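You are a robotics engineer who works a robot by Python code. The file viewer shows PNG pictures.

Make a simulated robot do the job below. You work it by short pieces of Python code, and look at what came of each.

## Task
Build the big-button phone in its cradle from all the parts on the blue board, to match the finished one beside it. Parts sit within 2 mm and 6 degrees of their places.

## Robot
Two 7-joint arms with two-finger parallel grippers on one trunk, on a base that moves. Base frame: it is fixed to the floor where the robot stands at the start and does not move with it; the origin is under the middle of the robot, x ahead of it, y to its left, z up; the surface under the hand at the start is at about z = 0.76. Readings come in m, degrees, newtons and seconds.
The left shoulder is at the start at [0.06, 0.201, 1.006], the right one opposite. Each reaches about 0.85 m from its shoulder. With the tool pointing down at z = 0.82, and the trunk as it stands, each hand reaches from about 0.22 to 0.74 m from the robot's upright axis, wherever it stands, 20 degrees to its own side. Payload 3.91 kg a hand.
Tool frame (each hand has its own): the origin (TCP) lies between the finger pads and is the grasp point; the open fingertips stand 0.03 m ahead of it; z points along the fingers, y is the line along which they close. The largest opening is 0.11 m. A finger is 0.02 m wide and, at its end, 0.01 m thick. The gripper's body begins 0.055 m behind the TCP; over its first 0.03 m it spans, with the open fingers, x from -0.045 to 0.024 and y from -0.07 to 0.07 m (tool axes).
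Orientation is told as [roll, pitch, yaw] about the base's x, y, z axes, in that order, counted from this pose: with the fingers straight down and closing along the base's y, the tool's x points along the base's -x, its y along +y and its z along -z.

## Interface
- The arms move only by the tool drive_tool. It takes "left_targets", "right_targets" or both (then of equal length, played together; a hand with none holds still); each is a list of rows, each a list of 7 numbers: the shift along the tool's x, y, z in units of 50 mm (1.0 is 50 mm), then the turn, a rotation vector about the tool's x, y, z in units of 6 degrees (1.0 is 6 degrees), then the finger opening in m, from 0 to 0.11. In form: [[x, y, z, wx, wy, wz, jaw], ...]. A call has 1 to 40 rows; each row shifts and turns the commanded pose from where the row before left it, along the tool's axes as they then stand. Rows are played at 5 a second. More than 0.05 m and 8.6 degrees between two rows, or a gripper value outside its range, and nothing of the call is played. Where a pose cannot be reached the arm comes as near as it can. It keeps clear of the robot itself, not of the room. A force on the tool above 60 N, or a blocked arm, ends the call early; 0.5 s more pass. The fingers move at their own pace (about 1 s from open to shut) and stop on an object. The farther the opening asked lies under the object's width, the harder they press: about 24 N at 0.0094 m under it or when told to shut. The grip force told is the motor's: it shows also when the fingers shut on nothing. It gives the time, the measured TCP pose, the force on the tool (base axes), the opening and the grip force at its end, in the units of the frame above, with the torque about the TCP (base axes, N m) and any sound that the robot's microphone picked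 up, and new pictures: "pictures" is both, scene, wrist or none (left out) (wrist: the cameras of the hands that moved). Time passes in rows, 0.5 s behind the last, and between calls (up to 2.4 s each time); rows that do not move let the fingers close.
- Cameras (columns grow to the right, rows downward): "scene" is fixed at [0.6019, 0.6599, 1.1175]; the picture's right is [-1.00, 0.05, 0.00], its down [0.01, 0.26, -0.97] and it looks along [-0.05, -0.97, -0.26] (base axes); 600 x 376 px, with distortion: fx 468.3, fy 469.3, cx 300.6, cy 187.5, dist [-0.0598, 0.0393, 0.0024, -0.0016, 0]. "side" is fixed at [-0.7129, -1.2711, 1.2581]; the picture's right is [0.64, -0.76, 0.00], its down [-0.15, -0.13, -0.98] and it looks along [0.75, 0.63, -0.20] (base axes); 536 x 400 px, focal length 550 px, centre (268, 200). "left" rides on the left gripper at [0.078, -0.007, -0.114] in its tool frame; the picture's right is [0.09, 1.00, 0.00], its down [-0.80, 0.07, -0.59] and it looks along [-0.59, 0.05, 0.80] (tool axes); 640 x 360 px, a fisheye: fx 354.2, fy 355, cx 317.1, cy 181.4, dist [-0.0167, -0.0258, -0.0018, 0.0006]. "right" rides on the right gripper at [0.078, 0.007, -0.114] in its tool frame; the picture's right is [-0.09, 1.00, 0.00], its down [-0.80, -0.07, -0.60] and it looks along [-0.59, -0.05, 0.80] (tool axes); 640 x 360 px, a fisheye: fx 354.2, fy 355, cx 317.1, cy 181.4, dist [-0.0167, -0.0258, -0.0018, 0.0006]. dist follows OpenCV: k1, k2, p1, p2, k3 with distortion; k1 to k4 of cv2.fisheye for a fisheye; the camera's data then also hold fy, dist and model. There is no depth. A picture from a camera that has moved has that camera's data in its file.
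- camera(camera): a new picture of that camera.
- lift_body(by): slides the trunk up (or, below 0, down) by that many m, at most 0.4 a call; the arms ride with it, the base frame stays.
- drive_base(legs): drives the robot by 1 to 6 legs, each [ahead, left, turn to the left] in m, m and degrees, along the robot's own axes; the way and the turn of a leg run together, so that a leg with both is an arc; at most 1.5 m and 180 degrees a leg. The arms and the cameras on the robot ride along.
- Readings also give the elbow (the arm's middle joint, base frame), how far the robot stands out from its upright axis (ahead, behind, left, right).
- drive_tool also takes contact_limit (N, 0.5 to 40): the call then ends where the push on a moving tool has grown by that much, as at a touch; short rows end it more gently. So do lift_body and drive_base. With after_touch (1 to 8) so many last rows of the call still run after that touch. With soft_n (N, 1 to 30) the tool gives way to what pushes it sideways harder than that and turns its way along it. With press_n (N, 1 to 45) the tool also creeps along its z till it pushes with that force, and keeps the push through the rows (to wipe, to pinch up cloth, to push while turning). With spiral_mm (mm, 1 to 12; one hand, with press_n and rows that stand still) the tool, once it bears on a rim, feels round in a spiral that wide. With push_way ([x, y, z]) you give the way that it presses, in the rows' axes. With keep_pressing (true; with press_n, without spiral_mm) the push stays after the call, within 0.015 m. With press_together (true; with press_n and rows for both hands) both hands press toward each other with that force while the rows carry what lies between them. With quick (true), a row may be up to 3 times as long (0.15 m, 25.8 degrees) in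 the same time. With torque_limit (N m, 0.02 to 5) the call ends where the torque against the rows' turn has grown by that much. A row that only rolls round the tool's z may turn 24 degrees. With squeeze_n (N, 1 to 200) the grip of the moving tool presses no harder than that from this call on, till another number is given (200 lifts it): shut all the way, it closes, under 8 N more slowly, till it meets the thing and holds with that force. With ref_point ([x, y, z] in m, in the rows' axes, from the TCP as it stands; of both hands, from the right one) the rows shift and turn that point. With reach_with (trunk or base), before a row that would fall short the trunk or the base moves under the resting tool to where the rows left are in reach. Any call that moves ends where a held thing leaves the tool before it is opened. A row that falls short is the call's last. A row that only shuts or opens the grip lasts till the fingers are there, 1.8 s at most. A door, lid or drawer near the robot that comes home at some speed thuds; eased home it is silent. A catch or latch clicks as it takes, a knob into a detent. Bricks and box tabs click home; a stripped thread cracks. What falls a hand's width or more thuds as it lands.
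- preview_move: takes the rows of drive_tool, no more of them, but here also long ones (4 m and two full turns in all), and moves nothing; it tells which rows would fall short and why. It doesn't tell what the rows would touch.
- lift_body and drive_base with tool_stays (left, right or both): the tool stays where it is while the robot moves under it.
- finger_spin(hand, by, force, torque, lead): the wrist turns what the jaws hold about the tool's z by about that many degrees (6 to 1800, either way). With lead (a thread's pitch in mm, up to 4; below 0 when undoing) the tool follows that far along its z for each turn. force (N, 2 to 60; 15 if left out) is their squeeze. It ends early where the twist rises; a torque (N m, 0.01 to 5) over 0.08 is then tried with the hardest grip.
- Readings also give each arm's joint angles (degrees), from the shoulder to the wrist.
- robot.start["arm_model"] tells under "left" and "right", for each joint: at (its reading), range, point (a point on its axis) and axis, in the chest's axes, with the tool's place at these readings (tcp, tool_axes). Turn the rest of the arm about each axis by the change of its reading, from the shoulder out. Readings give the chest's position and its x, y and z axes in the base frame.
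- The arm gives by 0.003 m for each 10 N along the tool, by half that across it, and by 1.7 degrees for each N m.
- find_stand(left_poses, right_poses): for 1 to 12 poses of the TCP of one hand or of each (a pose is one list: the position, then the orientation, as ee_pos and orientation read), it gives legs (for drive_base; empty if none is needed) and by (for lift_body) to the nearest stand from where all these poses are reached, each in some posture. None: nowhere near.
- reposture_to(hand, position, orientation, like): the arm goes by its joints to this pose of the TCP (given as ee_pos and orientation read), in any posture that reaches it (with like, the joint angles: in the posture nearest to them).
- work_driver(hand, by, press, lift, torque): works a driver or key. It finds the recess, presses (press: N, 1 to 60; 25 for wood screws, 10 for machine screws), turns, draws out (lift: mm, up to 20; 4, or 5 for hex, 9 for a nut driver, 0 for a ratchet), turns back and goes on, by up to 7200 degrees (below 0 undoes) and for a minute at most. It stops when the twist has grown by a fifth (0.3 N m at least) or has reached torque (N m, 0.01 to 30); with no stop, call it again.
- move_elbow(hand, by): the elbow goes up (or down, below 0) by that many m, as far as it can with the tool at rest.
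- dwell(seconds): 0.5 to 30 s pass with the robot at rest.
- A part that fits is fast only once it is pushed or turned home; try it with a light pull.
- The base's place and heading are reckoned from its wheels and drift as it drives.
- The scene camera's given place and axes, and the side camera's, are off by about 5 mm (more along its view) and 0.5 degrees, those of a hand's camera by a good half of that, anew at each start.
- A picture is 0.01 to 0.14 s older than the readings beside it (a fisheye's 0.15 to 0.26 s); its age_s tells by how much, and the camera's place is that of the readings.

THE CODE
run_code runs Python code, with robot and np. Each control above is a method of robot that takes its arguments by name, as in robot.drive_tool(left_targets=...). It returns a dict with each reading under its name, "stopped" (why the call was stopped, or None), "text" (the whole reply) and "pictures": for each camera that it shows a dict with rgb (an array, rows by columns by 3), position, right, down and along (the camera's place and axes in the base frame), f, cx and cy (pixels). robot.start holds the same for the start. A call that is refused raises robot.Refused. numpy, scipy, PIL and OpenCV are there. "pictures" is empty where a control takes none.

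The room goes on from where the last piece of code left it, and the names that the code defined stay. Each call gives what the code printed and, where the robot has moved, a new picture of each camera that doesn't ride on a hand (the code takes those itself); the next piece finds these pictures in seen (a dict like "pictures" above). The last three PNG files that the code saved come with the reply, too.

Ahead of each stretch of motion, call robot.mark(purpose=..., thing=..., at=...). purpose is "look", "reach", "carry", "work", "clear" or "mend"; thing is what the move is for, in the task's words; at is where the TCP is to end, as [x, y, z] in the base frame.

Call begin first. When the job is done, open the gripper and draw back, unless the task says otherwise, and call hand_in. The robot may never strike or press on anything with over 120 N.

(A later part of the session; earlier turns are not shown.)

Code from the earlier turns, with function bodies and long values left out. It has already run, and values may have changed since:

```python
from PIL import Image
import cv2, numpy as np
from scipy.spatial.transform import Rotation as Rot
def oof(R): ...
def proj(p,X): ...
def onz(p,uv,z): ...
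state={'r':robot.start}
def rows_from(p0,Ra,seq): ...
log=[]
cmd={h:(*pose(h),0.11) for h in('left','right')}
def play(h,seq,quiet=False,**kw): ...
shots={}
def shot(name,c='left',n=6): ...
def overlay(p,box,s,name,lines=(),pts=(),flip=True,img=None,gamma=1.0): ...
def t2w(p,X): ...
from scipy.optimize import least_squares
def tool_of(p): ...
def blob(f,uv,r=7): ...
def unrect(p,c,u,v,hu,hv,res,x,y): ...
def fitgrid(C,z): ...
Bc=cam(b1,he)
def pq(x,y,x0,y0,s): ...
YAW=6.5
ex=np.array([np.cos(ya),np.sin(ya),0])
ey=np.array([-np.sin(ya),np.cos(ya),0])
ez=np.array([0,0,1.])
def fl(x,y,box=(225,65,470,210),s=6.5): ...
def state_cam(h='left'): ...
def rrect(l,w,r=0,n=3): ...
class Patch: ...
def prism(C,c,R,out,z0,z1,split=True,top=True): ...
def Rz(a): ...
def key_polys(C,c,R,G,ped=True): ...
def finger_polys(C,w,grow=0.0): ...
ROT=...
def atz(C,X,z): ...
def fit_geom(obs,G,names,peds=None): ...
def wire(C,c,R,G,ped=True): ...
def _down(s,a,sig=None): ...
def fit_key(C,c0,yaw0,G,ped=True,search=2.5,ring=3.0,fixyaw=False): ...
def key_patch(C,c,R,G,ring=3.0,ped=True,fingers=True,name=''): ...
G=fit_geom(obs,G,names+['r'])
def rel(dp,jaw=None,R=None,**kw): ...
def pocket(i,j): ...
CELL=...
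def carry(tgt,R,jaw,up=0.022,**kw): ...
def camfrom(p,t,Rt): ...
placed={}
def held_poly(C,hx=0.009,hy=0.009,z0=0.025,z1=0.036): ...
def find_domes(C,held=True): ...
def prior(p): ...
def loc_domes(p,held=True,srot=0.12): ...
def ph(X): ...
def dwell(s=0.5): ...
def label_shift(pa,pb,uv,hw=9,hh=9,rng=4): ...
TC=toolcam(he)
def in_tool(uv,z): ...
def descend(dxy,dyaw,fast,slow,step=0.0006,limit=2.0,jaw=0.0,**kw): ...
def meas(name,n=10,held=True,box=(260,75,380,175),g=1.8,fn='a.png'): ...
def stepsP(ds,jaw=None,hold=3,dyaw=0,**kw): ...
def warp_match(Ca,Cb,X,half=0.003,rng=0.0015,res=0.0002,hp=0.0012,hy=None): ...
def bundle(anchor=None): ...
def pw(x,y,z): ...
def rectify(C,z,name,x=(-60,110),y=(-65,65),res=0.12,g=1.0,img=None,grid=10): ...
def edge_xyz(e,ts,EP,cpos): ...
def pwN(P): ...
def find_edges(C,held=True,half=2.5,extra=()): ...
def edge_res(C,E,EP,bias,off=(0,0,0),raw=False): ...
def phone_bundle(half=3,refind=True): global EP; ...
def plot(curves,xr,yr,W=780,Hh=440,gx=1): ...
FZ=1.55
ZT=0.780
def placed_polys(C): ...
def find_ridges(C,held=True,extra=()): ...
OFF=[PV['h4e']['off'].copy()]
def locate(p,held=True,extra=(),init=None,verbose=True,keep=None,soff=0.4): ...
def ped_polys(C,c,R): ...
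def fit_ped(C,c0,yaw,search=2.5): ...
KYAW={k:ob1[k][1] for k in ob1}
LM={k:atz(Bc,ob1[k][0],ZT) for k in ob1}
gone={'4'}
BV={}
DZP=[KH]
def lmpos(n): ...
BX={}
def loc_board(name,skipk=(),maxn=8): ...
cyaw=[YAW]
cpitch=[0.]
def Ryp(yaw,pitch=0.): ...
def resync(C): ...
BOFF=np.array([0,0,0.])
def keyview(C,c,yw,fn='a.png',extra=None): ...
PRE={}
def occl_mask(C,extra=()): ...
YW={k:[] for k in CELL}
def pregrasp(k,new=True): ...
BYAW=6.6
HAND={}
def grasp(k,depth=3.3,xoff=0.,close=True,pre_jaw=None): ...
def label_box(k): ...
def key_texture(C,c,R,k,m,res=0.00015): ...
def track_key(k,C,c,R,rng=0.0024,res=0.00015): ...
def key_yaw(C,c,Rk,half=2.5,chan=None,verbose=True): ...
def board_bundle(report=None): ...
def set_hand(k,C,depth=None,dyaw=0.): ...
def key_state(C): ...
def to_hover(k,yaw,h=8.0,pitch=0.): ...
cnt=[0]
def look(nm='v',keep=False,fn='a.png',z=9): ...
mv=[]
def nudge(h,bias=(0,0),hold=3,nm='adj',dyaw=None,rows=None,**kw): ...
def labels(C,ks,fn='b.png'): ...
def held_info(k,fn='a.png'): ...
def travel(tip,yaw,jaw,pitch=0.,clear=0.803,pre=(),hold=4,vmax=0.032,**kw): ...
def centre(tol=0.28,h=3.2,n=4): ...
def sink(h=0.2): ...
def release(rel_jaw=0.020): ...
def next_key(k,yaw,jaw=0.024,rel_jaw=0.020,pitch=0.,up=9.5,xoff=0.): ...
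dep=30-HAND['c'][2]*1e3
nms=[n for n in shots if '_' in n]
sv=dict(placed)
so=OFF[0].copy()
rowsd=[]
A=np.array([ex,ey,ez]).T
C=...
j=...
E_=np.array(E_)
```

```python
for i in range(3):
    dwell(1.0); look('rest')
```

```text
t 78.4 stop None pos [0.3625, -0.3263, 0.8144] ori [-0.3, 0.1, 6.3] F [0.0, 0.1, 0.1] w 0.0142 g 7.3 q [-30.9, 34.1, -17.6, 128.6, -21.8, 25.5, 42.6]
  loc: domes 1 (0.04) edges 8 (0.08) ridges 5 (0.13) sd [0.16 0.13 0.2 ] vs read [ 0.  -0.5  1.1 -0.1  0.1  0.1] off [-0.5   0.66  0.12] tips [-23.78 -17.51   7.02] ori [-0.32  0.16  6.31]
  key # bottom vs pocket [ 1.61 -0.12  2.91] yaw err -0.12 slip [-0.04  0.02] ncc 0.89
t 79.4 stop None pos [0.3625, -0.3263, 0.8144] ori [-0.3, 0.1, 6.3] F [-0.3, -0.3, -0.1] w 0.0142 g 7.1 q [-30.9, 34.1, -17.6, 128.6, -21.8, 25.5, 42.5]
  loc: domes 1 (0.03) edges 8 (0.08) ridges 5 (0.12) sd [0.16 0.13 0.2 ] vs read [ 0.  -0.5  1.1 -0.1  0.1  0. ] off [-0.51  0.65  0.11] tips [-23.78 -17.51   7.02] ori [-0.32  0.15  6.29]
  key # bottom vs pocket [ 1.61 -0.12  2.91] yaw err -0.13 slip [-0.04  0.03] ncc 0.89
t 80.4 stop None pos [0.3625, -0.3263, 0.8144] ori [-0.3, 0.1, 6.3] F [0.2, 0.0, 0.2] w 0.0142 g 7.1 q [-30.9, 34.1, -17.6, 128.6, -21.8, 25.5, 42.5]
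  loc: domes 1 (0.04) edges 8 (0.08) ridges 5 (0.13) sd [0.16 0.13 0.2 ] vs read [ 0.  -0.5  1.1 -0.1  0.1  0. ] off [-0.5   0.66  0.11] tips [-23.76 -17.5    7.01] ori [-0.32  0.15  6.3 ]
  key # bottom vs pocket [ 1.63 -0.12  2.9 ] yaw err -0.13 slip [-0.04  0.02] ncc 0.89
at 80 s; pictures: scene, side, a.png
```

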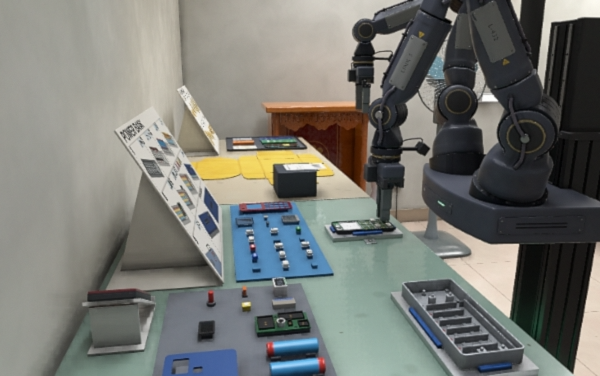

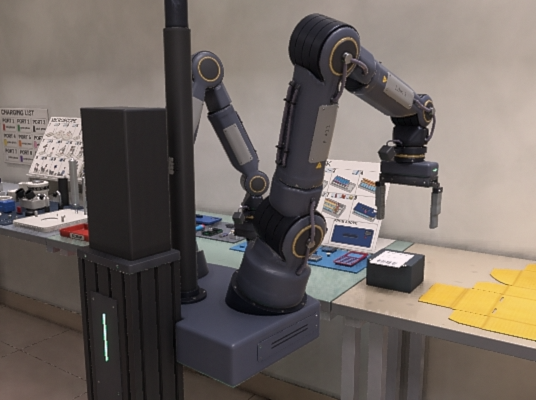

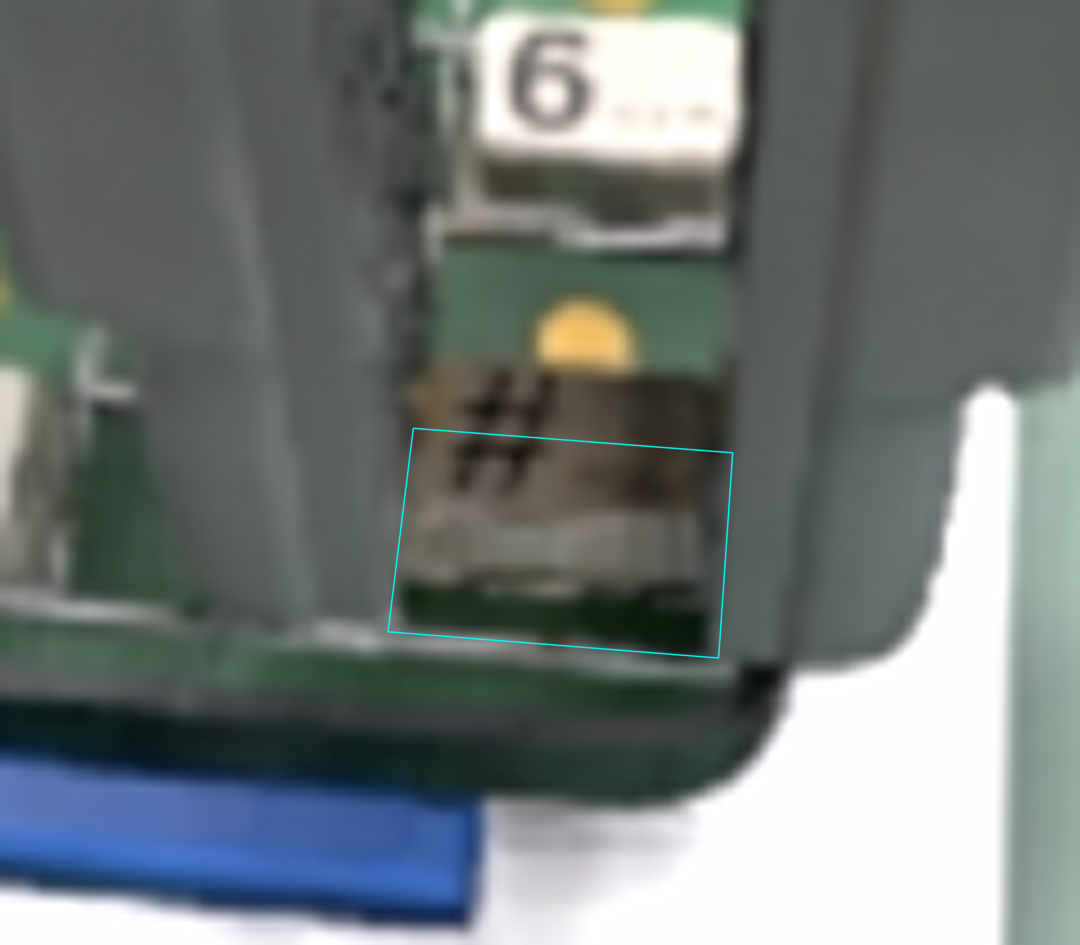

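```python
def Fz():
    r=state['r']; return np.array(r.get('left_mean force',r['left_contact_force']))
def nudge(h,bias=(0,0),hold=4,nm='adj',dyaw=None,rows=None,**kw):
    resync(HAND['last']); d=HAND['d'].copy(); v=np.array([bias[0]-d[0],bias[1]-d[1],h-d[2]]); ye=HAND['ye']; dy=(-ye if abs(ye)>0.6 else 0) if dyaw is None else dyaw; cyaw[0]+=dy
    r=stepsP([tuple(v)] if rows is None else rows,dyaw=dy,hold=hold,quiet=True); print('t',r['clock'],'F',Fz(),'w',r['left_width'],r['stopped'] or '',[l for l in r['text'].split('\n') if 'sound' in l.lower() or 'reach' in l or 'hear' in l])
    C=look(nm,**kw); print('  asked',v.round(2),'err',(HAND['d']-d-v).round(2)); mv.append((v,HAND['d']-d)); return C
nudge(0.8,bias=(-0.1,0));
```

```text
t 81.5 F [-0.05  0.06 -0.15] w 0.0142  []
  loc: domes 1 (0.01) edges 8 (0.05) ridges 4 (0.11) sd [0.16 0.13 0.19] vs read [-0.1  0.1  0.   0.  -0.  -0. ] off [-0.29  0.59  0.17] tips [-25.71 -17.41   5.06] ori [-0.35  0.01  6.23]
  key # bottom vs pocket [-0.32 -0.03  0.95] yaw err -0.19 slip [-0.04  0.02] ncc 0.90
  asked [-1.73  0.12 -2.1 ] err [-0.22 -0.03  0.15]
at 82 s; pictures: scene, side, a.png
```

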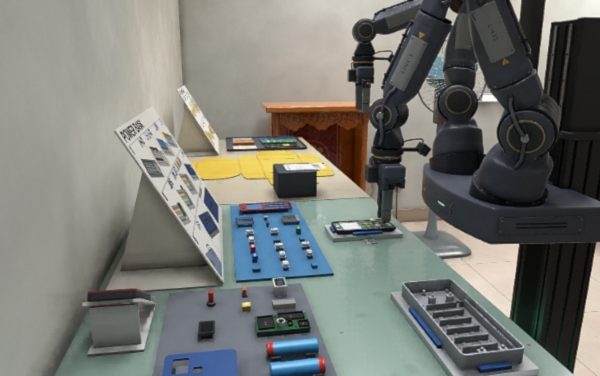

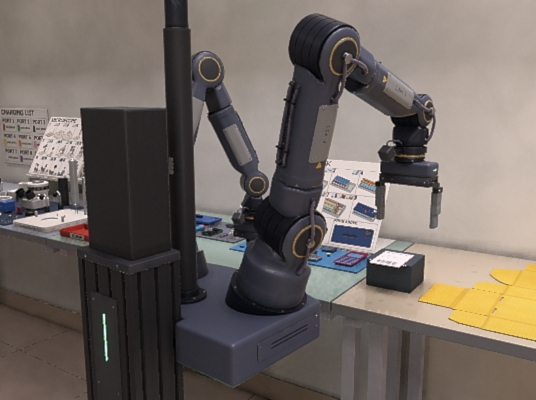

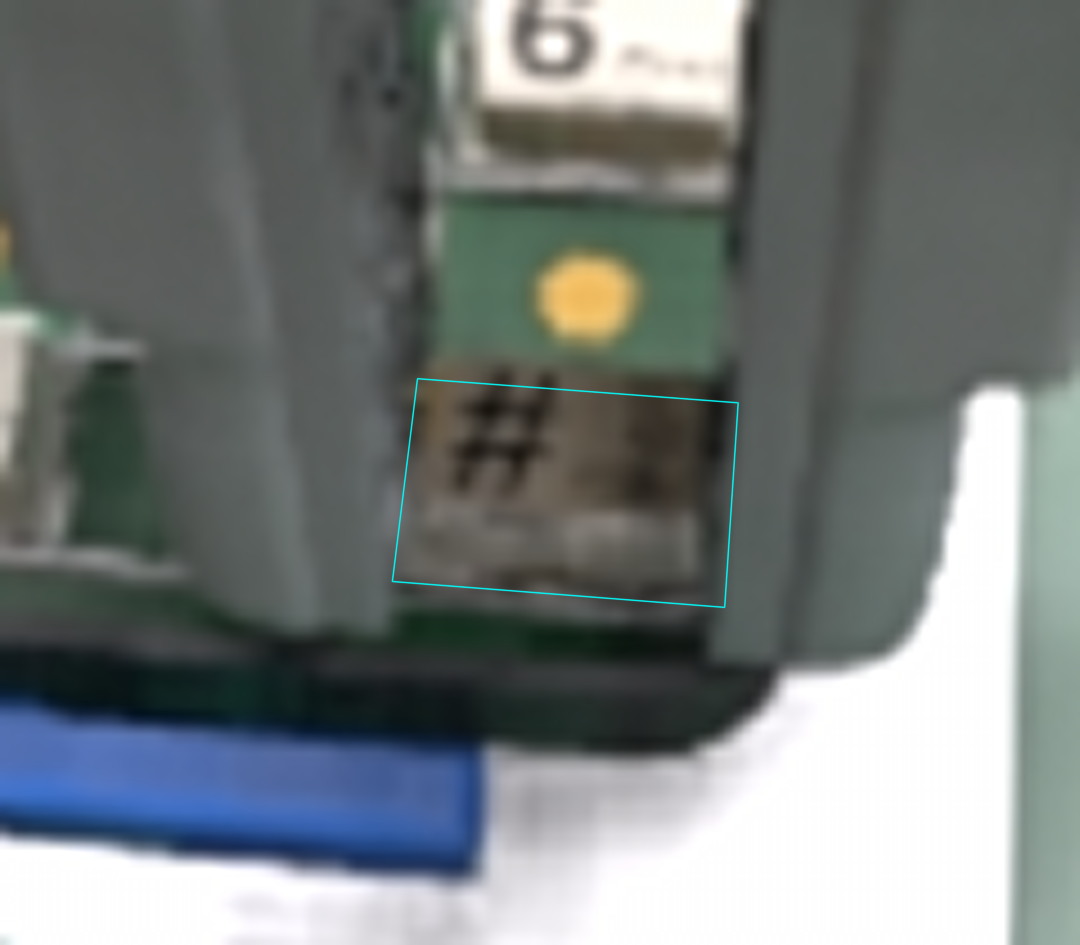

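```python
nudge(-0.1);
```

```text
t 82.6 F [-0.17 -0.15 -0.21] w 0.0142  []
  loc: domes 1 (0.05) edges 8 (0.07) ridges 3 (0.15) sd [0.2  0.13 0.21] vs read [ 1.5 -1.   0.6 -0.1 -0.   0.1] off [-0.28  0.32  0.26] tips [-25.61 -17.2    4.63] ori [-0.36  0.04  6.35]
  key # bottom vs pocket [-0.21  0.19  0.52] yaw err -0.08 slip [-0.04  0.03] ncc 0.90
  asked [ 0.32  0.03 -1.05] err [-0.21  0.19  0.62]
at 83 s; pictures: scene, side, a.png
```

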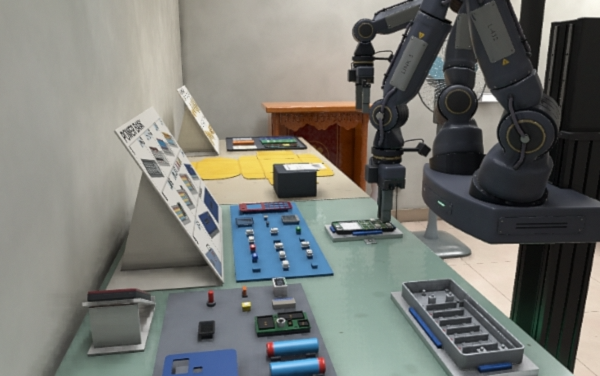

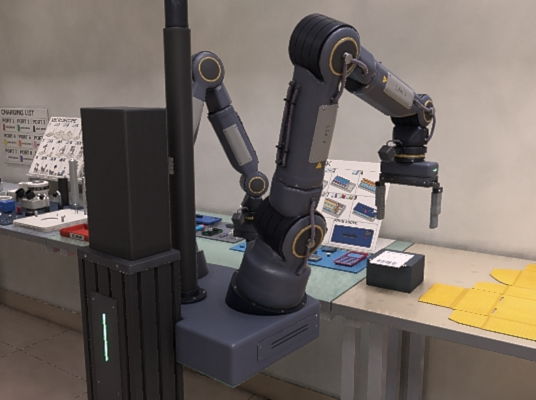

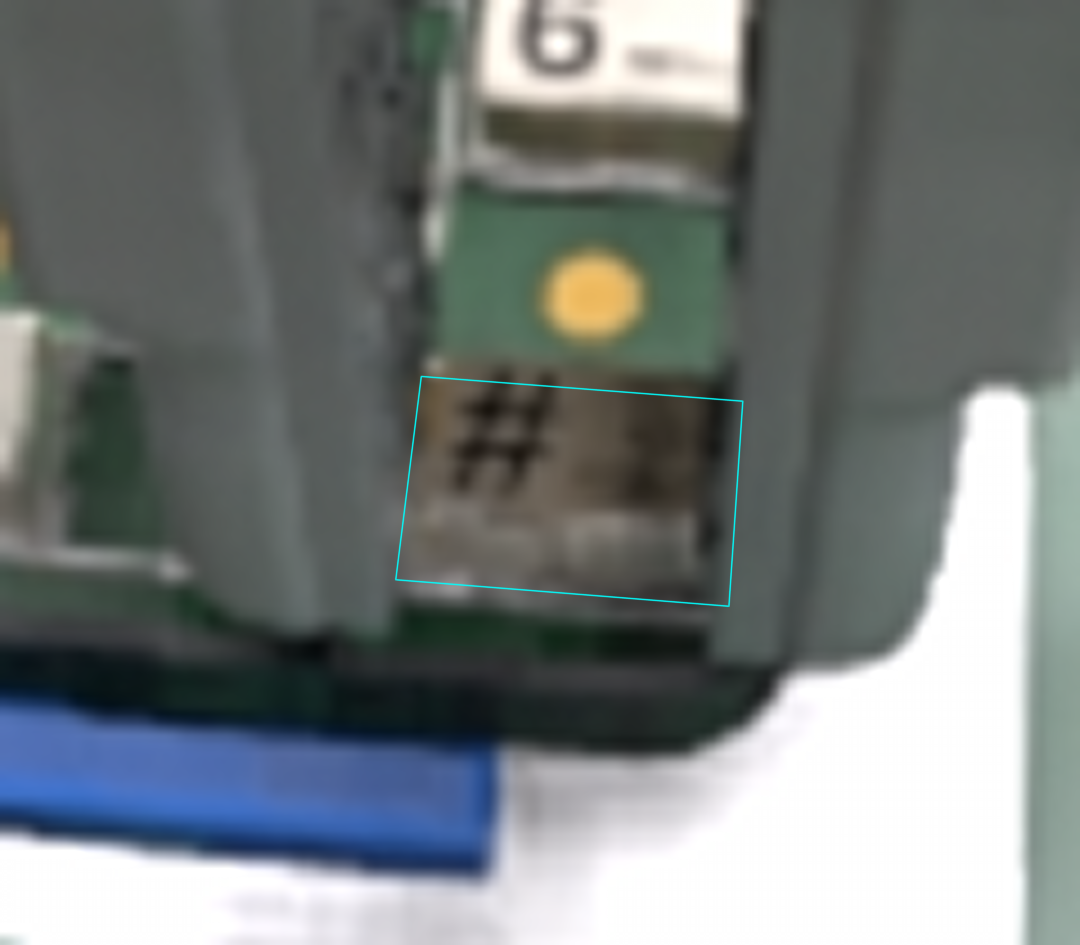

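```python
def yaw_of(R): return np.degrees(np.arctan2(-R[0,1],R[1,1]))
def held_poly(C,**kw):
    if HAND.get('k') in CELL:
        t,R=C['tcp']; g=dict(G,cl=G['cl']+2,cw=G['cw']+1,fl=G['fl']+2,fw=G['fw']+1.5); return np.vstack(key_polys(C,t+R@HAND['c'],R@HAND['R'],g,False))
    return proj(C,t2w(C,[[x,y,z] for x in(-.009,.009) for y in(-.009,.009) for z in(.025,.036)]))
def grip_geom(pitch,d,xc):
    a=np.radians(pitch); return (xc-9.8*np.cos(a), d-9.8*np.sin(a)) if pitch else (xc,d)
def grasp(k,depth=3.2,xc=0.,close=True,pre_jaw=None):
    C,c,_=PRE[k]; p,Q,j=cmd['left']; tip=t2w(C,[0,0,.03])[0]; xoff,dc=grip_geom(cpitch[0],depth,xc)
    want=BYAW+90*round((cyaw[0]-BYAW)/90); dy=(want-yaw_of(C['tcp'][1])+180)%360-180; cyaw[0]+=dy; R=Rz(dy)@Q
    d=c-ez*dc/1e3+Rz(want)@np.array([xoff/1e3,0,0])-tip; jj=j if pre_jaw is None else pre_jaw; tc=p+Q@[0,0,.03]-R@[0,0,.03]
    seq=[(tc+d*[1,1,.6],R,jj),(tc+d,R,jj),(tc+d,R,jj),(tc+d,R,jj)]
    seq+=[(tc+d,R,0.0)] if close else [(tc+d,R,jj)]*2
    return play('left',seq)
def low_depth(C):
    return (ZT-t2w(C,[[-.0098,0,.03],[.0098,0,.03]])[:,2].min())*1e3
def set_hand(k,C,depth=None,dyaw=0.):
    t,R=C['tcp']; Rk=Rz(BYAW+ROT[k]); c,sc=track_key(k,C,PRE[k][1],Rk); h=R.T@(c-t)
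    HAND.update(k=k,c=h,R=R.T@Rz(dyaw)@Rk,C=C,depth=low_depth(C)); hx=Rz(yaw_of(R))@[1,0,0]
    print('  in hand: top centre',(h*1000).round(2),'depth %.2f'%HAND['depth'],'corners along',((t2w(C,[[.0098,0,.03],[-.0098,0,.03]])-c)@hx*1e3).round(1),'ncc %.2f'%sc,'moved',((c-PRE[k][1])*1000).round(2),'yaw %.2f'%yaw_of(R))
def next_key(k,yaw,jaw=0.024,rel_jaw=0.020,pitch=0.,up=9.,xc=0.):
    release(rel_jaw); xoff,dc=grip_geom(pitch,-up,xc)
    robot.mark(purpose='reach',thing='key '+k,at=list(LM[k]+ez*0.027))
    travel(LM[k]-ez*dc/1e3-BOFF*0.7+Rz(yaw)@[xoff/1e3,0,0],yaw,jaw,pitch=pitch,hold=4,clear=0.806)
    return pregrasp(k)
def check(tip,yaw,pitch):
    R=Ryp(yaw,pitch); p,Q,j=cmd['left']; Rm=Ryp((yaw+cyaw[0])/2,pitch/2); q=np.array(tip)-R@[0,0,.03]
    return robot.preview_move(left_targets=rows_from(p,Q,[((p+q)/2+ez*0.02,Rm,j),(q,R,j)]))['text']
print(check(LM['9'],BYAW+90,25)); print(check(pocket(3,2)+ez*0.006,YAW,25)); print(check(LM['7'],BYAW-180,25)); print(check(pocket(2,1)+ez*0.006,YAW+90,20)); print(check(pocket(0,1)+ez*0.006,YAW+90,20));print(check(LM['MENU'],YAW+90,20));print(check(LM['5'],YAW,20))
```

```text
every row is in reach
every row is in reach
every row is in reach
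every row is in reach
every row is in reach
every row is in reach
every row is in reach
at 83 s; pictures: scene, side
```

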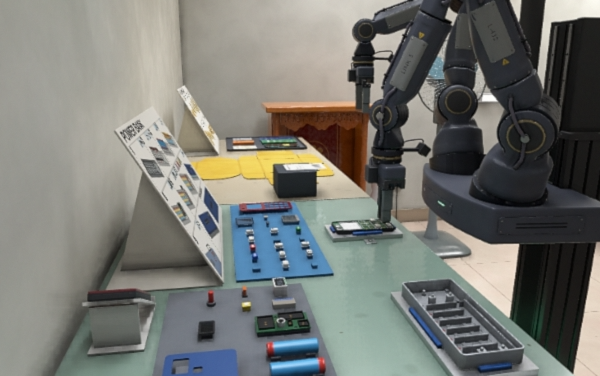

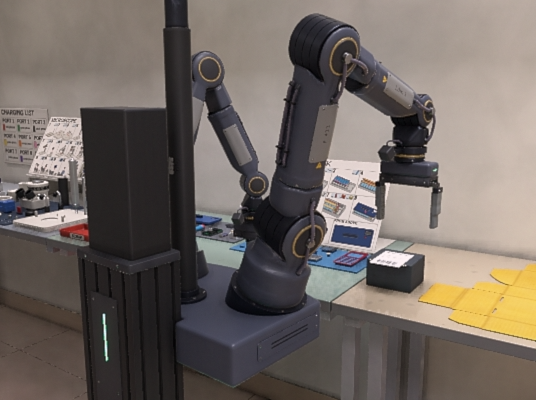

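```python
C=next_key('9',BYAW+90,pitch=25,xc=3.2)
```

```text
t 87.9 stop None pos [0.656, -0.2771, 0.8189] ori [-0.1, 25.3, 96.4] F [-0.1, -0.1, 0.0] w 0.0241 g 0.0 q [-2.8, 59.2, -17.4, 62.3, 23.8, 59.3, 77.9]
    ["left joints allow a turn about the tool's z of: [280.0, -110.0]"]
    err mm [-0.7  0.6 -1. ] deg [-0.29 -0.12 -0.16]
  board: 2 marks, worst px 0.1 vs read [-0.8 -0.5  0.4  0.   0.1  0. ] mean [-0.2 -0.9  0.7] sd [0.44 0.4  0.46] dzp 6.82
  key 9 rel tips (phone axes) [  1.21   5.01 -12.13] yaws [96.  97.2] tool [-0.1  25.29 96.37] fit 11.0
at 88 s; pictures: scene, side, a.png
```

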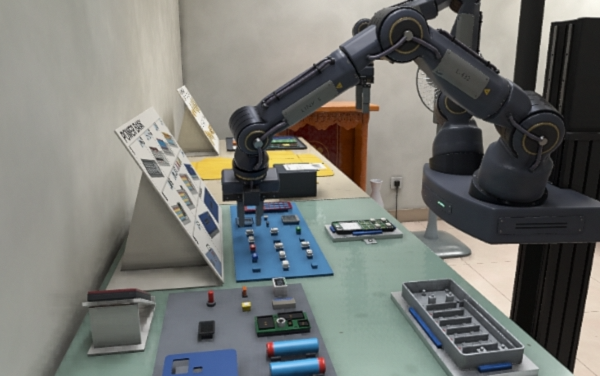

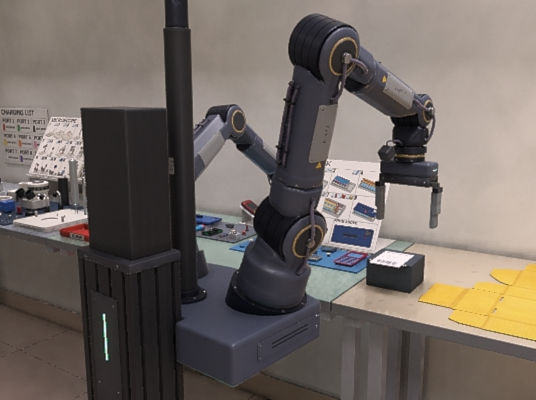

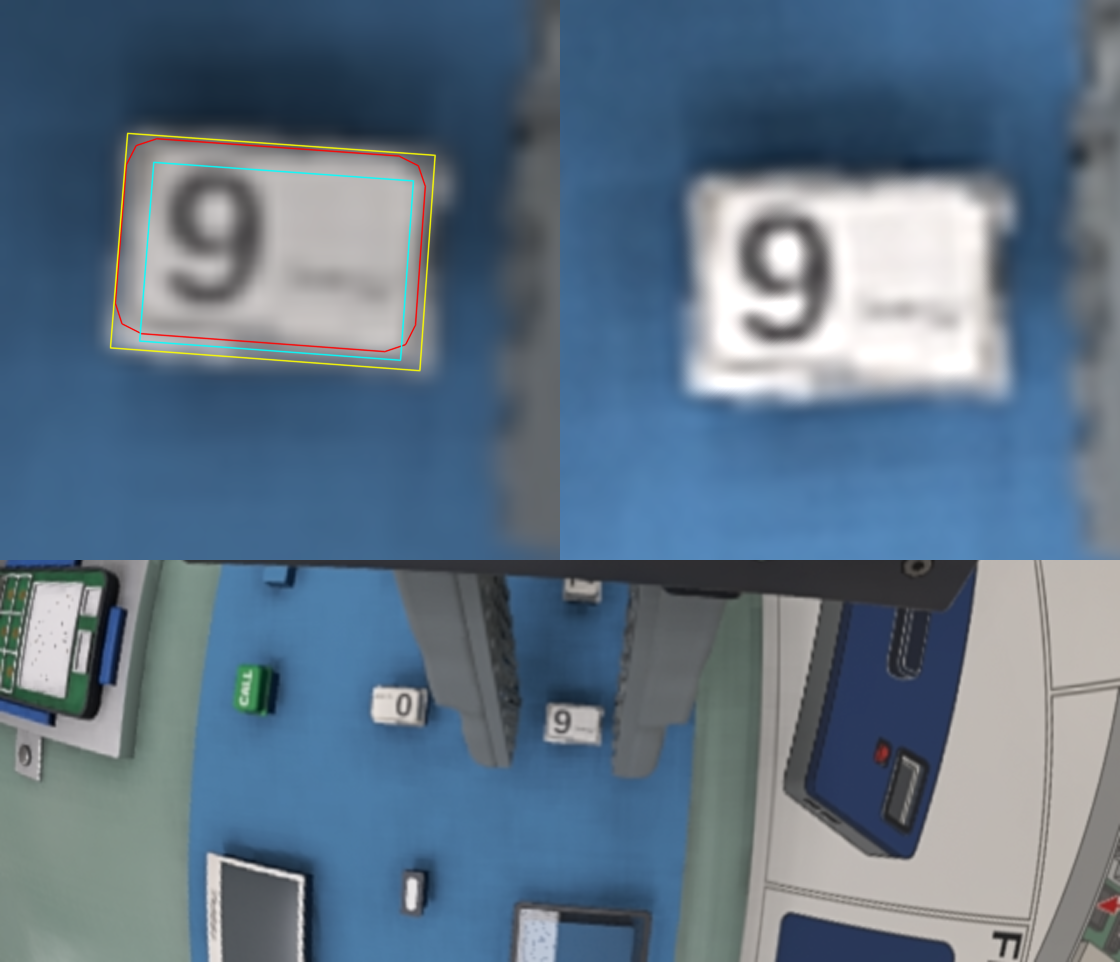

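```python
ob=[]
for nm,ks in [('pre9',['9','0']),('pre#',['#','8','1']),('pre*',['*','9','7'])]:
    Cv=board_bundle(nm)
    for k in ks: ob.append([k,Cv,onz(Cv,BV[nm][k],ZT)[0] if k in BV[nm] else LM[k].copy(),BYAW+ROT[k]])
c0=[o[2].copy() for o in ob]
G2=fit_geom(ob,dict(G,fl=16.3,fw=11.3,fh=0.8,ch=5.4),['cw','cl','ch','fw','fl','r'])
for o,c in zip(ob,c0): print(o[0],((o[2]-c)@Rz(o[3])*1e3).round(2),round(o[3]-ROT[o[0]],1))
ims=[]
for k,Cv,c,yw in ob[:6]:
    u,v=proj(Cv,c)[0]; x0,y0=int(u)-24,int(v)-26; ims.append(overlay(Cv,(x0,y0,x0+48,y0+48),11,None,wire(Cv,c,Rz(yw),G2,False)))
Image.fromarray(np.vstack([np.hstack(ims[:3]),np.hstack(ims[3:])])).save('a.png')
```

```text
board: 2 marks, worst px 0.1 vs read [-0.6 -0.5  1.   0.   0.   0. ] mean [-0.1 -1.   1. ] sd [0.46 0.39 0.42] dzp 6.81
  board: 5 marks, worst px 0.2 vs read [-0.8 -1.2  1.2  0.   0.   0.1] mean [-0.1 -1.   1. ] sd [0.48 0.43 0.42] dzp 6.81
  board: 6 marks, worst px 0.2 vs read [-1.3 -1.2  0.6  0.   0.   0. ] mean [-0.1 -1.   1. ] sd [0.4  0.38 0.27] dzp 6.81
{'cw': 9.62, 'cl': 14.48, 'ch': 5.45, 'fw': 11.21, 'fl': 16.25, 'fh': 0.8, 'pw': 9.45, 'pl': 13.7, 'ph': 6.1, 'r': 1.4} 10.048501628424676
{'cw': 9.62, 'cl': 14.48, 'ch': 5.45, 'fw': 11.21, 'fl': 16.25, 'fh': 0.8, 'pw': 9.45, 'pl': 13.7, 'ph': 6.1, 'r': 1.4} 10.077065305281915
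9 [ 0.03 -0.2   0.  ] 7.3
0 [0.08 0.29 0.  ] 9.3
# [0.04 0.   0.  ] 7.2
8 [-0.01  0.15  0.  ] 7.0
1 [0.05 0.   0.  ] 6.8
* [0.07 0.01 0.  ] 7.3
9 [ 0.07 -0.03  0.  ] 6.3
7 [ 0.   -0.05  0.  ] 6.3
at 88 s; pictures: a.png
```

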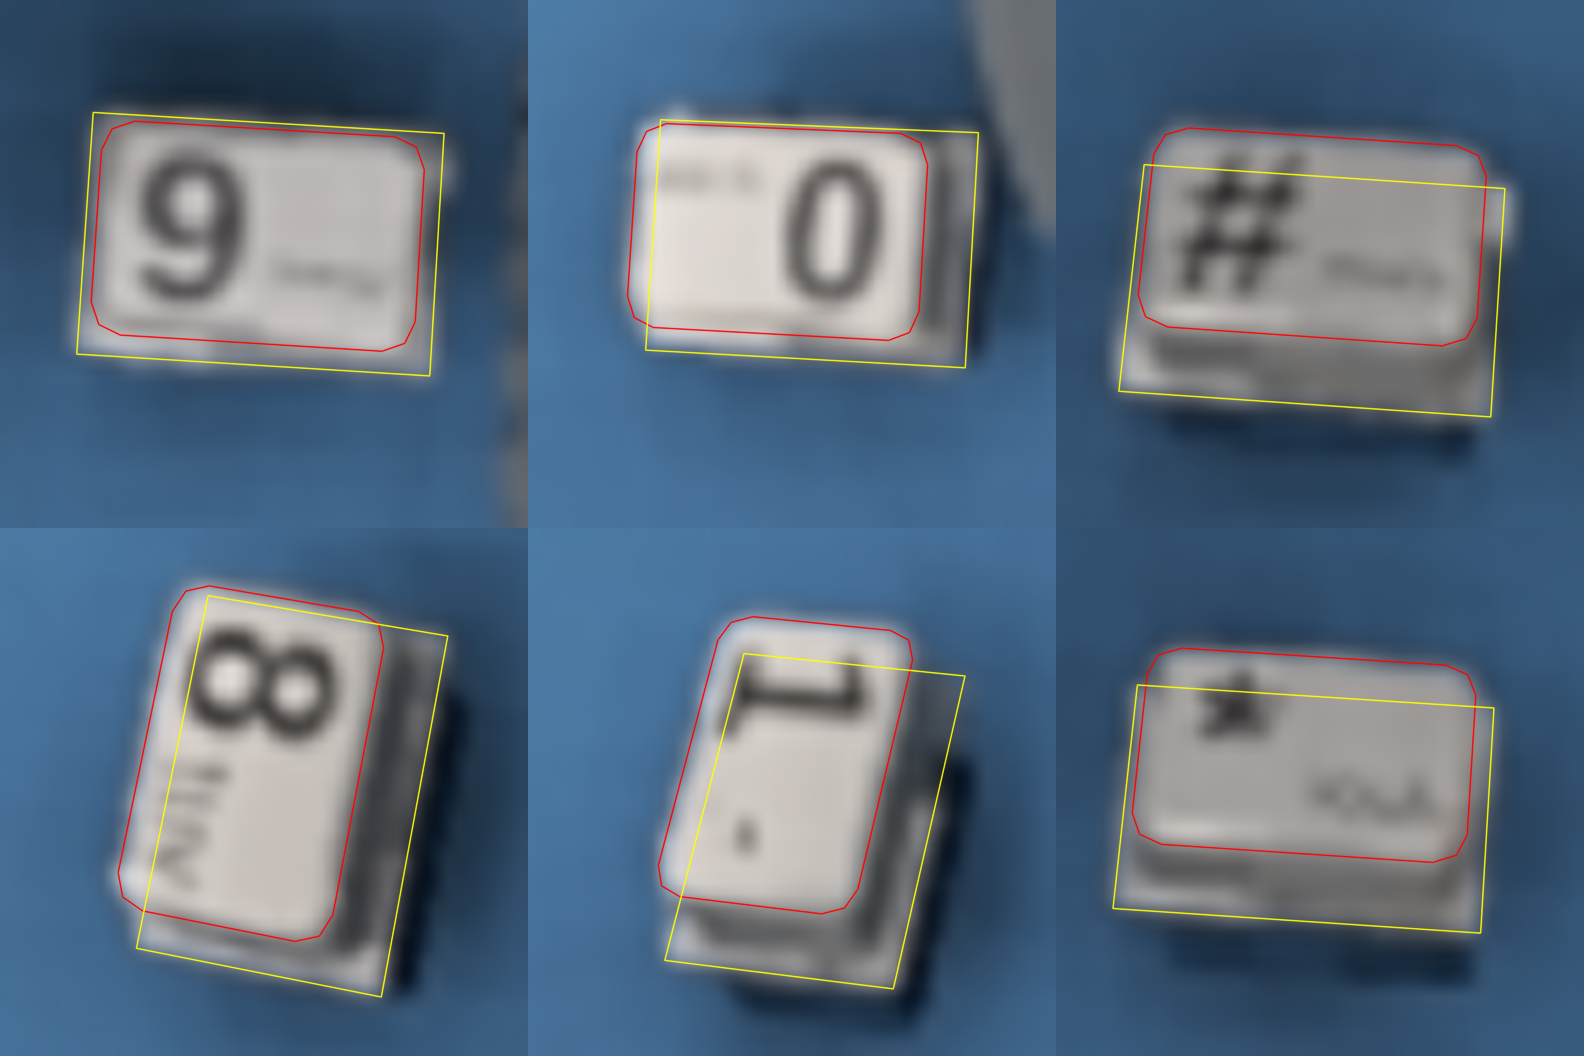

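```python
G=G2; KH=6.3
import inspect
_ls=least_squares
def board_bundle(report=None):
    names=sorted({n for v in BV.values() for n in v}); vs=list(BV); base={n:lmpos(n).copy() for n in names}; idx={n:i for i,n in enumerate(names)}
    for v in vs:
        if v not in PRI: PRI[v]=prior(shots[v]) if v!='board1' else Bc['tcp']
    o=1+2*len(names); dz0=DZP[0]; st=np.array([v not in('board1','k4a','k4b') for v in vs]); B=np.array([base[n] for n in names]); isp=np.array([n[0]=='p' for n in names])
    I=[np.array([idx[n] for n in BV[v]],int) for v in vs]; U=[np.array(list(BV[v].values())).reshape(-1,2) for v in vs]; pairs=np.array([(idx[n],idx[n[1:]]) for n in names if n[0]=='p' and n[1:] in idx],int).reshape(-1,2)
    cache={}; rc={}
    def camv(i,d):
        key=(i,d.tobytes())
        if key not in cache: v=vs[i]; cache[key]=camfrom(shots[v],PRI[v][0]+d[:3]*1e-3,Rot.from_rotvec(d[3:],degrees=True).as_matrix()@PRI[v][1])
        return cache[key]
    def un(x):
        P=B.copy(); P[:,:2]+=x[1:o].reshape(-1,2)*1e-3; P[:,2]=ZT-isp*(dz0+x[0])*1e-3; return P,x[o:].reshape(-1,6)
    def f(x):
        P,d=un(x); mu=d[st,:3].mean(0); out=[np.array([(dz0+x[0]-KH)/0.5]),mu/1.5,((P[pairs[:,0]]-P[pairs[:,1]])[:,:2]*1e3/0.5).ravel()]
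        for i,v in enumerate(vs):
            key=(i,d[i].tobytes(),P[I[i]].tobytes())
            if key not in rc: rc[key]=((proj(camv(i,d[i]),P[I[i]])-U[i])/0.2).ravel() if len(I[i]) else np.zeros(0)
            out+=[rc[key],(d[i,:3]-mu)/0.55 if st[i] else d[i,:3]/(0.02 if v=='board1' else 3),d[i,3:]/(0.25 if v in('k4a','k4b') else 0.1)]
        return np.concatenate(out)
    x0=np.zeros(o+6*len(vs))
    for i,v in enumerate(vs): x0[o+6*i:o+6*i+6]=BX[v] if v in BX else np.r_[BOFF*1e3,0,0,0]
    w=np.ones(len(f(x0))); x=x0
    for it in range(5):   # Gauss-Newton with robust weights
        r=f(x); J=np.stack([(f(x+np.eye(len(x))[k]*1e-4)-r)/1e-4 for k in range(len(x))],1) if it in(0,2) else J
        if it: w=(1+(r/1.5)**2)**-0.5
        Hs=J.T@(J*w[:,None]); x=x-np.linalg.solve(Hs,J.T@(w*r))
    P,d=un(x); DZP[0]=dz0+x[0]
    for i,v in enumerate(vs): BX[v]=d[i].copy()
    LM.update({n:P[i].copy() for n,i in idx.items()}); BOFF[:]=d[st,:3].mean(0)/1e3
    if report:
        i=vs.index(report); C=camv(i,d[i]); sd=np.sqrt(np.diag(np.linalg.inv(Hs)))[o+6*i:o+6*i+3]
        print('  board:',list(BV[report]),'worst px %.1f'%(np.abs(U[i]-proj(C,P[I[i]])).max() if len(I[i]) else 0),'vs read',d[i].round(1),'mean',(BOFF*1e3).round(1),'sd',sd.round(2),'dzp %.2f'%DZP[0]); return C
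PRI={}
def loc_board(name,skipk=(),maxn=10):
    p=shots[name]; t,R=prior(p); C=camfrom(p,t+BOFF,R); m=occl_mask(C); cand=[]
    for k in CELL:
        if k in skipk: continue
        n='p'+k if k in gone else k; c=lmpos(n); poly=np.vstack(ped_polys(C,c,Rz(BYAW+ROT[k])) if k in gone else key_polys(C,c,Rz(BYAW+ROT[k]),G))
        if poly.min(0)[0]<8 or poly.min(0)[1]<6 or poly.max(0)[0]>631 or poly.max(0)[1]>350: continue
        mm=np.zeros_like(m); cv2.fillConvexPoly(mm,cv2.convexHull(poly.round().astype(np.int32)),1); mm=cv2.dilate(mm,np.ones((3,3),np.uint8))
        if (mm&m).sum()>0.1*mm.sum(): continue
        v=C['position']-c
        if k in gone and np.hypot(*v[:2])/v[2]<0.3: continue
        cand.append((np.linalg.norm(c-t2w(C,[0,0,.03])[0]),k,n,c))
    o={}; fits={}; sh=np.zeros(3)
    for i,(_,k,n,c) in enumerate(sorted(cand,key=lambda a:a[0])[:maxn]):
        a=fit_ped(C,c+sh,BYAW+ROT[k],1.25) if k in gone else fit_key(C,c+sh,BYAW+ROT[k],G,search=1.66 if i==0 else 0.83)
        if i==0 and k not in gone: sh=a[0]-c
        o[n]=proj(C,a[0])[0]; fits[n]=a
    BV[name]=o; C=board_bundle(name); C['fits']=fits
    return C
def pregrasp(k,new=True):
    nm='pre'+k
    if new: shot(nm,n=12)
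    C=loc_board(nm); resync(C); a=C['fits'][k]
    for n,f_ in C['fits'].items():
        if n in YW: YW[n].append(f_[1]); KYAW[n]=float(np.median(YW[n]))
    c=onz(C,BV[nm][k],ZT)[0]; PRE[k]=(C,c,KYAW[k])
    tip=t2w(C,[0,0,.03])[0]; print('  key',k,'rel tips (phone axes)',((c-tip)@np.array([ex,ey,ez]).T*1000).round(2),'yaws',np.round(YW[k],1),'tool',oof(C['tcp'][1]).round(2),'fit',round(a[2],1)); keyview(C,c,BYAW+ROT[k]); return C
pregrasp('9',new=False)
grasp('9',depth=3.4,xc=3.2); held_info('9',fn='b.png');
```

```text
board: ['9', '0', 'CALL'] worst px 0.2 vs read [-0.8 -0.5  0.8  0.  -0.   0. ] mean [-0. -1.  1.] sd [0.39 0.32 0.38] dzp 6.81
  key 9 rel tips (phone axes) [  1.41   4.95 -12.58] yaws [96.  97.2 97.4] tool [-0.19 25.31 96.36] fit 11.4
t 90.0 stop None pos [0.6565, -0.2798, 0.8075] ori [0.1, 25.4, 96.6] F [-0.2, 0.0, -0.3] w 0.014 g 7.6 q [-2.4, 60.6, -17.2, 61.9, 24.0, 58.5, 77.6]
    ["left joints allow a turn about the tool's z of: [280.0, -110.0]"]
    err mm [-0.4 -1.3 -0.4] deg [-0.41  0.04 -0.2 ]
  board: ['0', 'CALL'] worst px 0.1 vs read [-0.3 -0.3  0.6  0.  -0.  -0. ] mean [-0.  -0.9  0.9] sd [0.41 0.33 0.46] dzp 6.81
  in hand: top centre [-6.13  0.1  28.13] depth 3.26 corners along [-15.2   2.5] ncc 0.97 moved [-1.1  -0.12  0.  ] yaw 96.46
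at 90 s; pictures: scene, side, a.png, b.png
```

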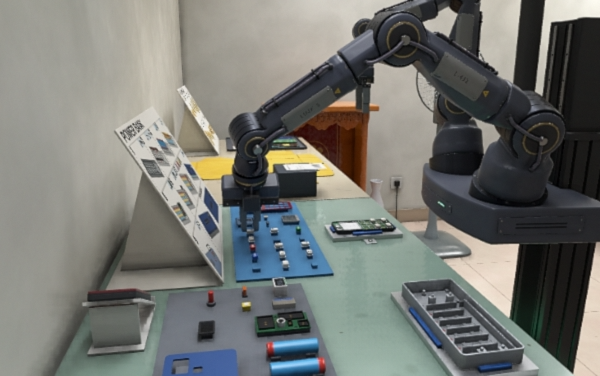

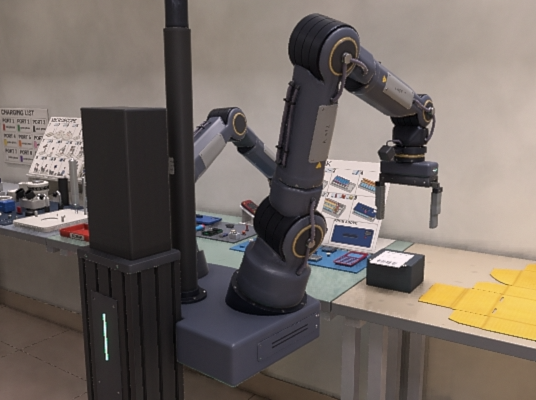

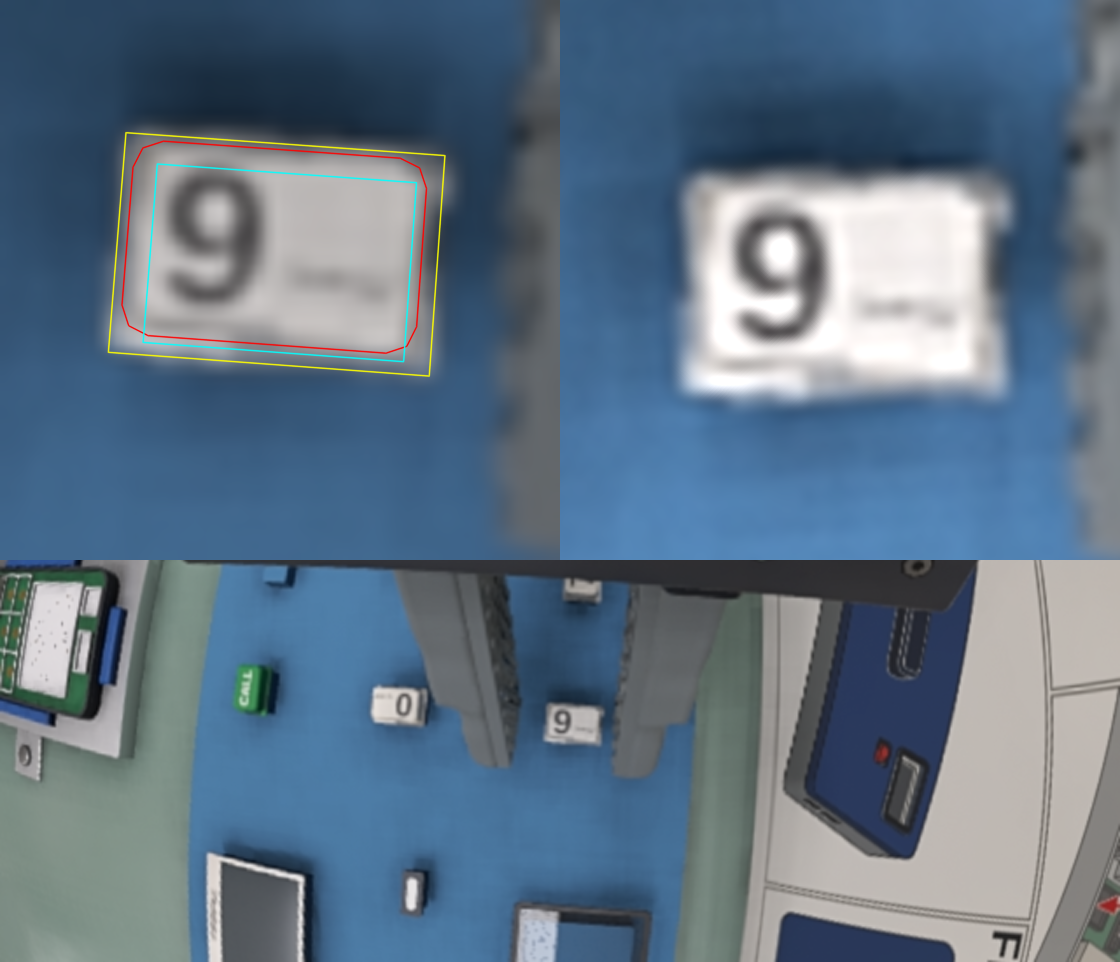

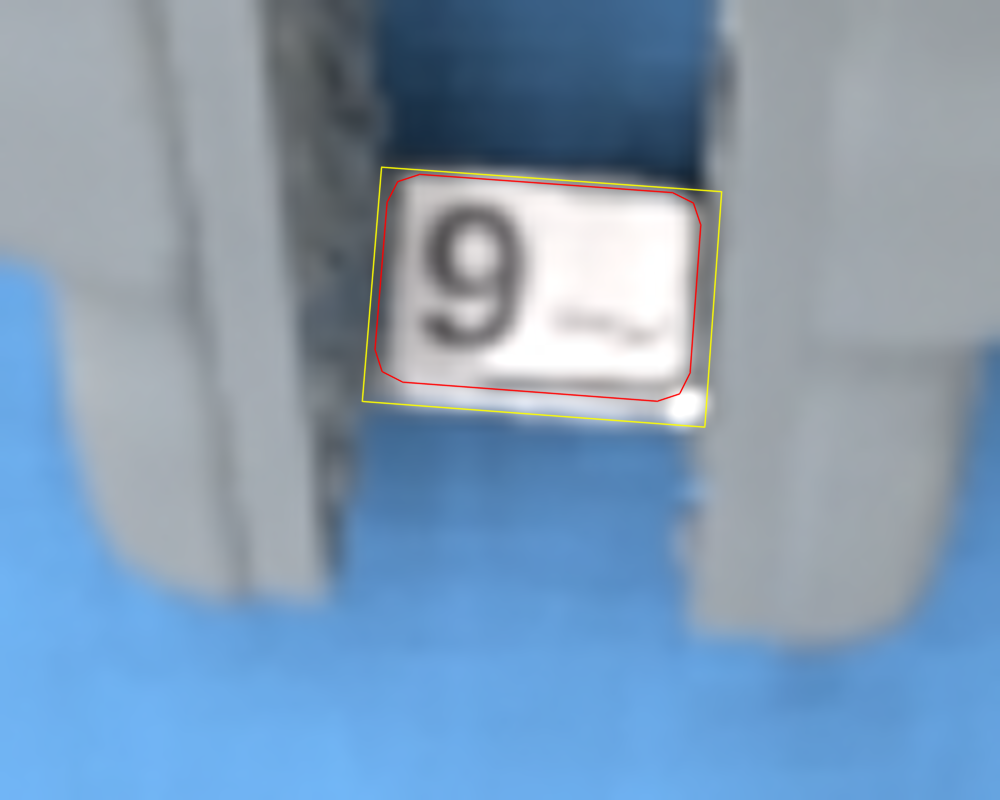

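```python
def to_hover(k,yaw,h=8.0):
    pitch=cpitch[0]; R=Ryp(yaw,pitch); Rk=R@HAND['R']; ye=(np.degrees(np.arctan2(Rk[1,0],Rk[0,0]))-YAW+180)%360-180; yaw-=ye; R=Ryp(yaw,pitch)
    tcp=pocket(*CELL[k])+ez*(h+KH)/1e3-R@HAND['c']
    robot.mark(purpose='carry',thing='key '+k,at=list(tcp-ez*h/1e3))
    travel(tcp+R@[0,0,.03]+np.array([0,-0.0005,0]),yaw,0.0,pitch=pitch,pre=[(0,0,2.5,0.0)],clear=0.806)
    return look('hov'+k)
def look(nm='v',keep=False,fn='a.png',z=8):
    cnt[0]+=1; nm=nm+'_%d'%cnt[0]; C=locate(shot(nm,n=10),keep=nm if keep else None); HAND['last']=C; d,ye=key_state(C); HAND['d']=d; HAND['ye']=ye
    t,R=C['tcp']; k=HAND['k']; o=rrect(11.9,16.9); o=np.vstack([o,o[:1]]); u,v=proj(TC,HAND['c'])[0].astype(int)
    Image.fromarray(overlay(C,(u-85,max(v-62,0),u+85,v+58),z,None,[(proj(C,pocket(*CELL[k])+np.c_[o,np.full(5,FZ)]@np.array([ex,ey,ez])/1e3),(0,255,255))],img=C['f32']*1.35)).save(fn)
    return C
to_hover('9',YAW,h=10.5);
```

```text
t 94.1 stop None pos [0.3806, -0.3242, 0.8217] ori [-0.1, 24.8, 6.3] F [0.8, -0.1, -0.1] w 0.014 g 7.4 q [-14.8, 42.1, -6.9, 108.3, -8.2, 57.2, 25.7]
    ["left joints allow a turn about the tool's z of: [250.0, -210.0]"]
    err mm [ 0.1  1.  -2.1] deg [-0.07 -0.21 -0.02]
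  loc: domes 1 (0.03) edges 7 (0.07) ridges 4 (0.09) sd [0.13 0.13 0.2 ] vs read [ 1.3 -0.3  0.1 -0.1  0.   0. ] off [-0.44  0.15 -0.  ] tips [-17.67 -17.64  16.14] ori [-0.24 24.83  6.29]
  key 9 bottom vs pocket [ 1.28 -0.17  8.96] yaw err 0.03 slip [ 0.04 -0.08] ncc 0.95
at 94 s; pictures: scene, side, a.png
```

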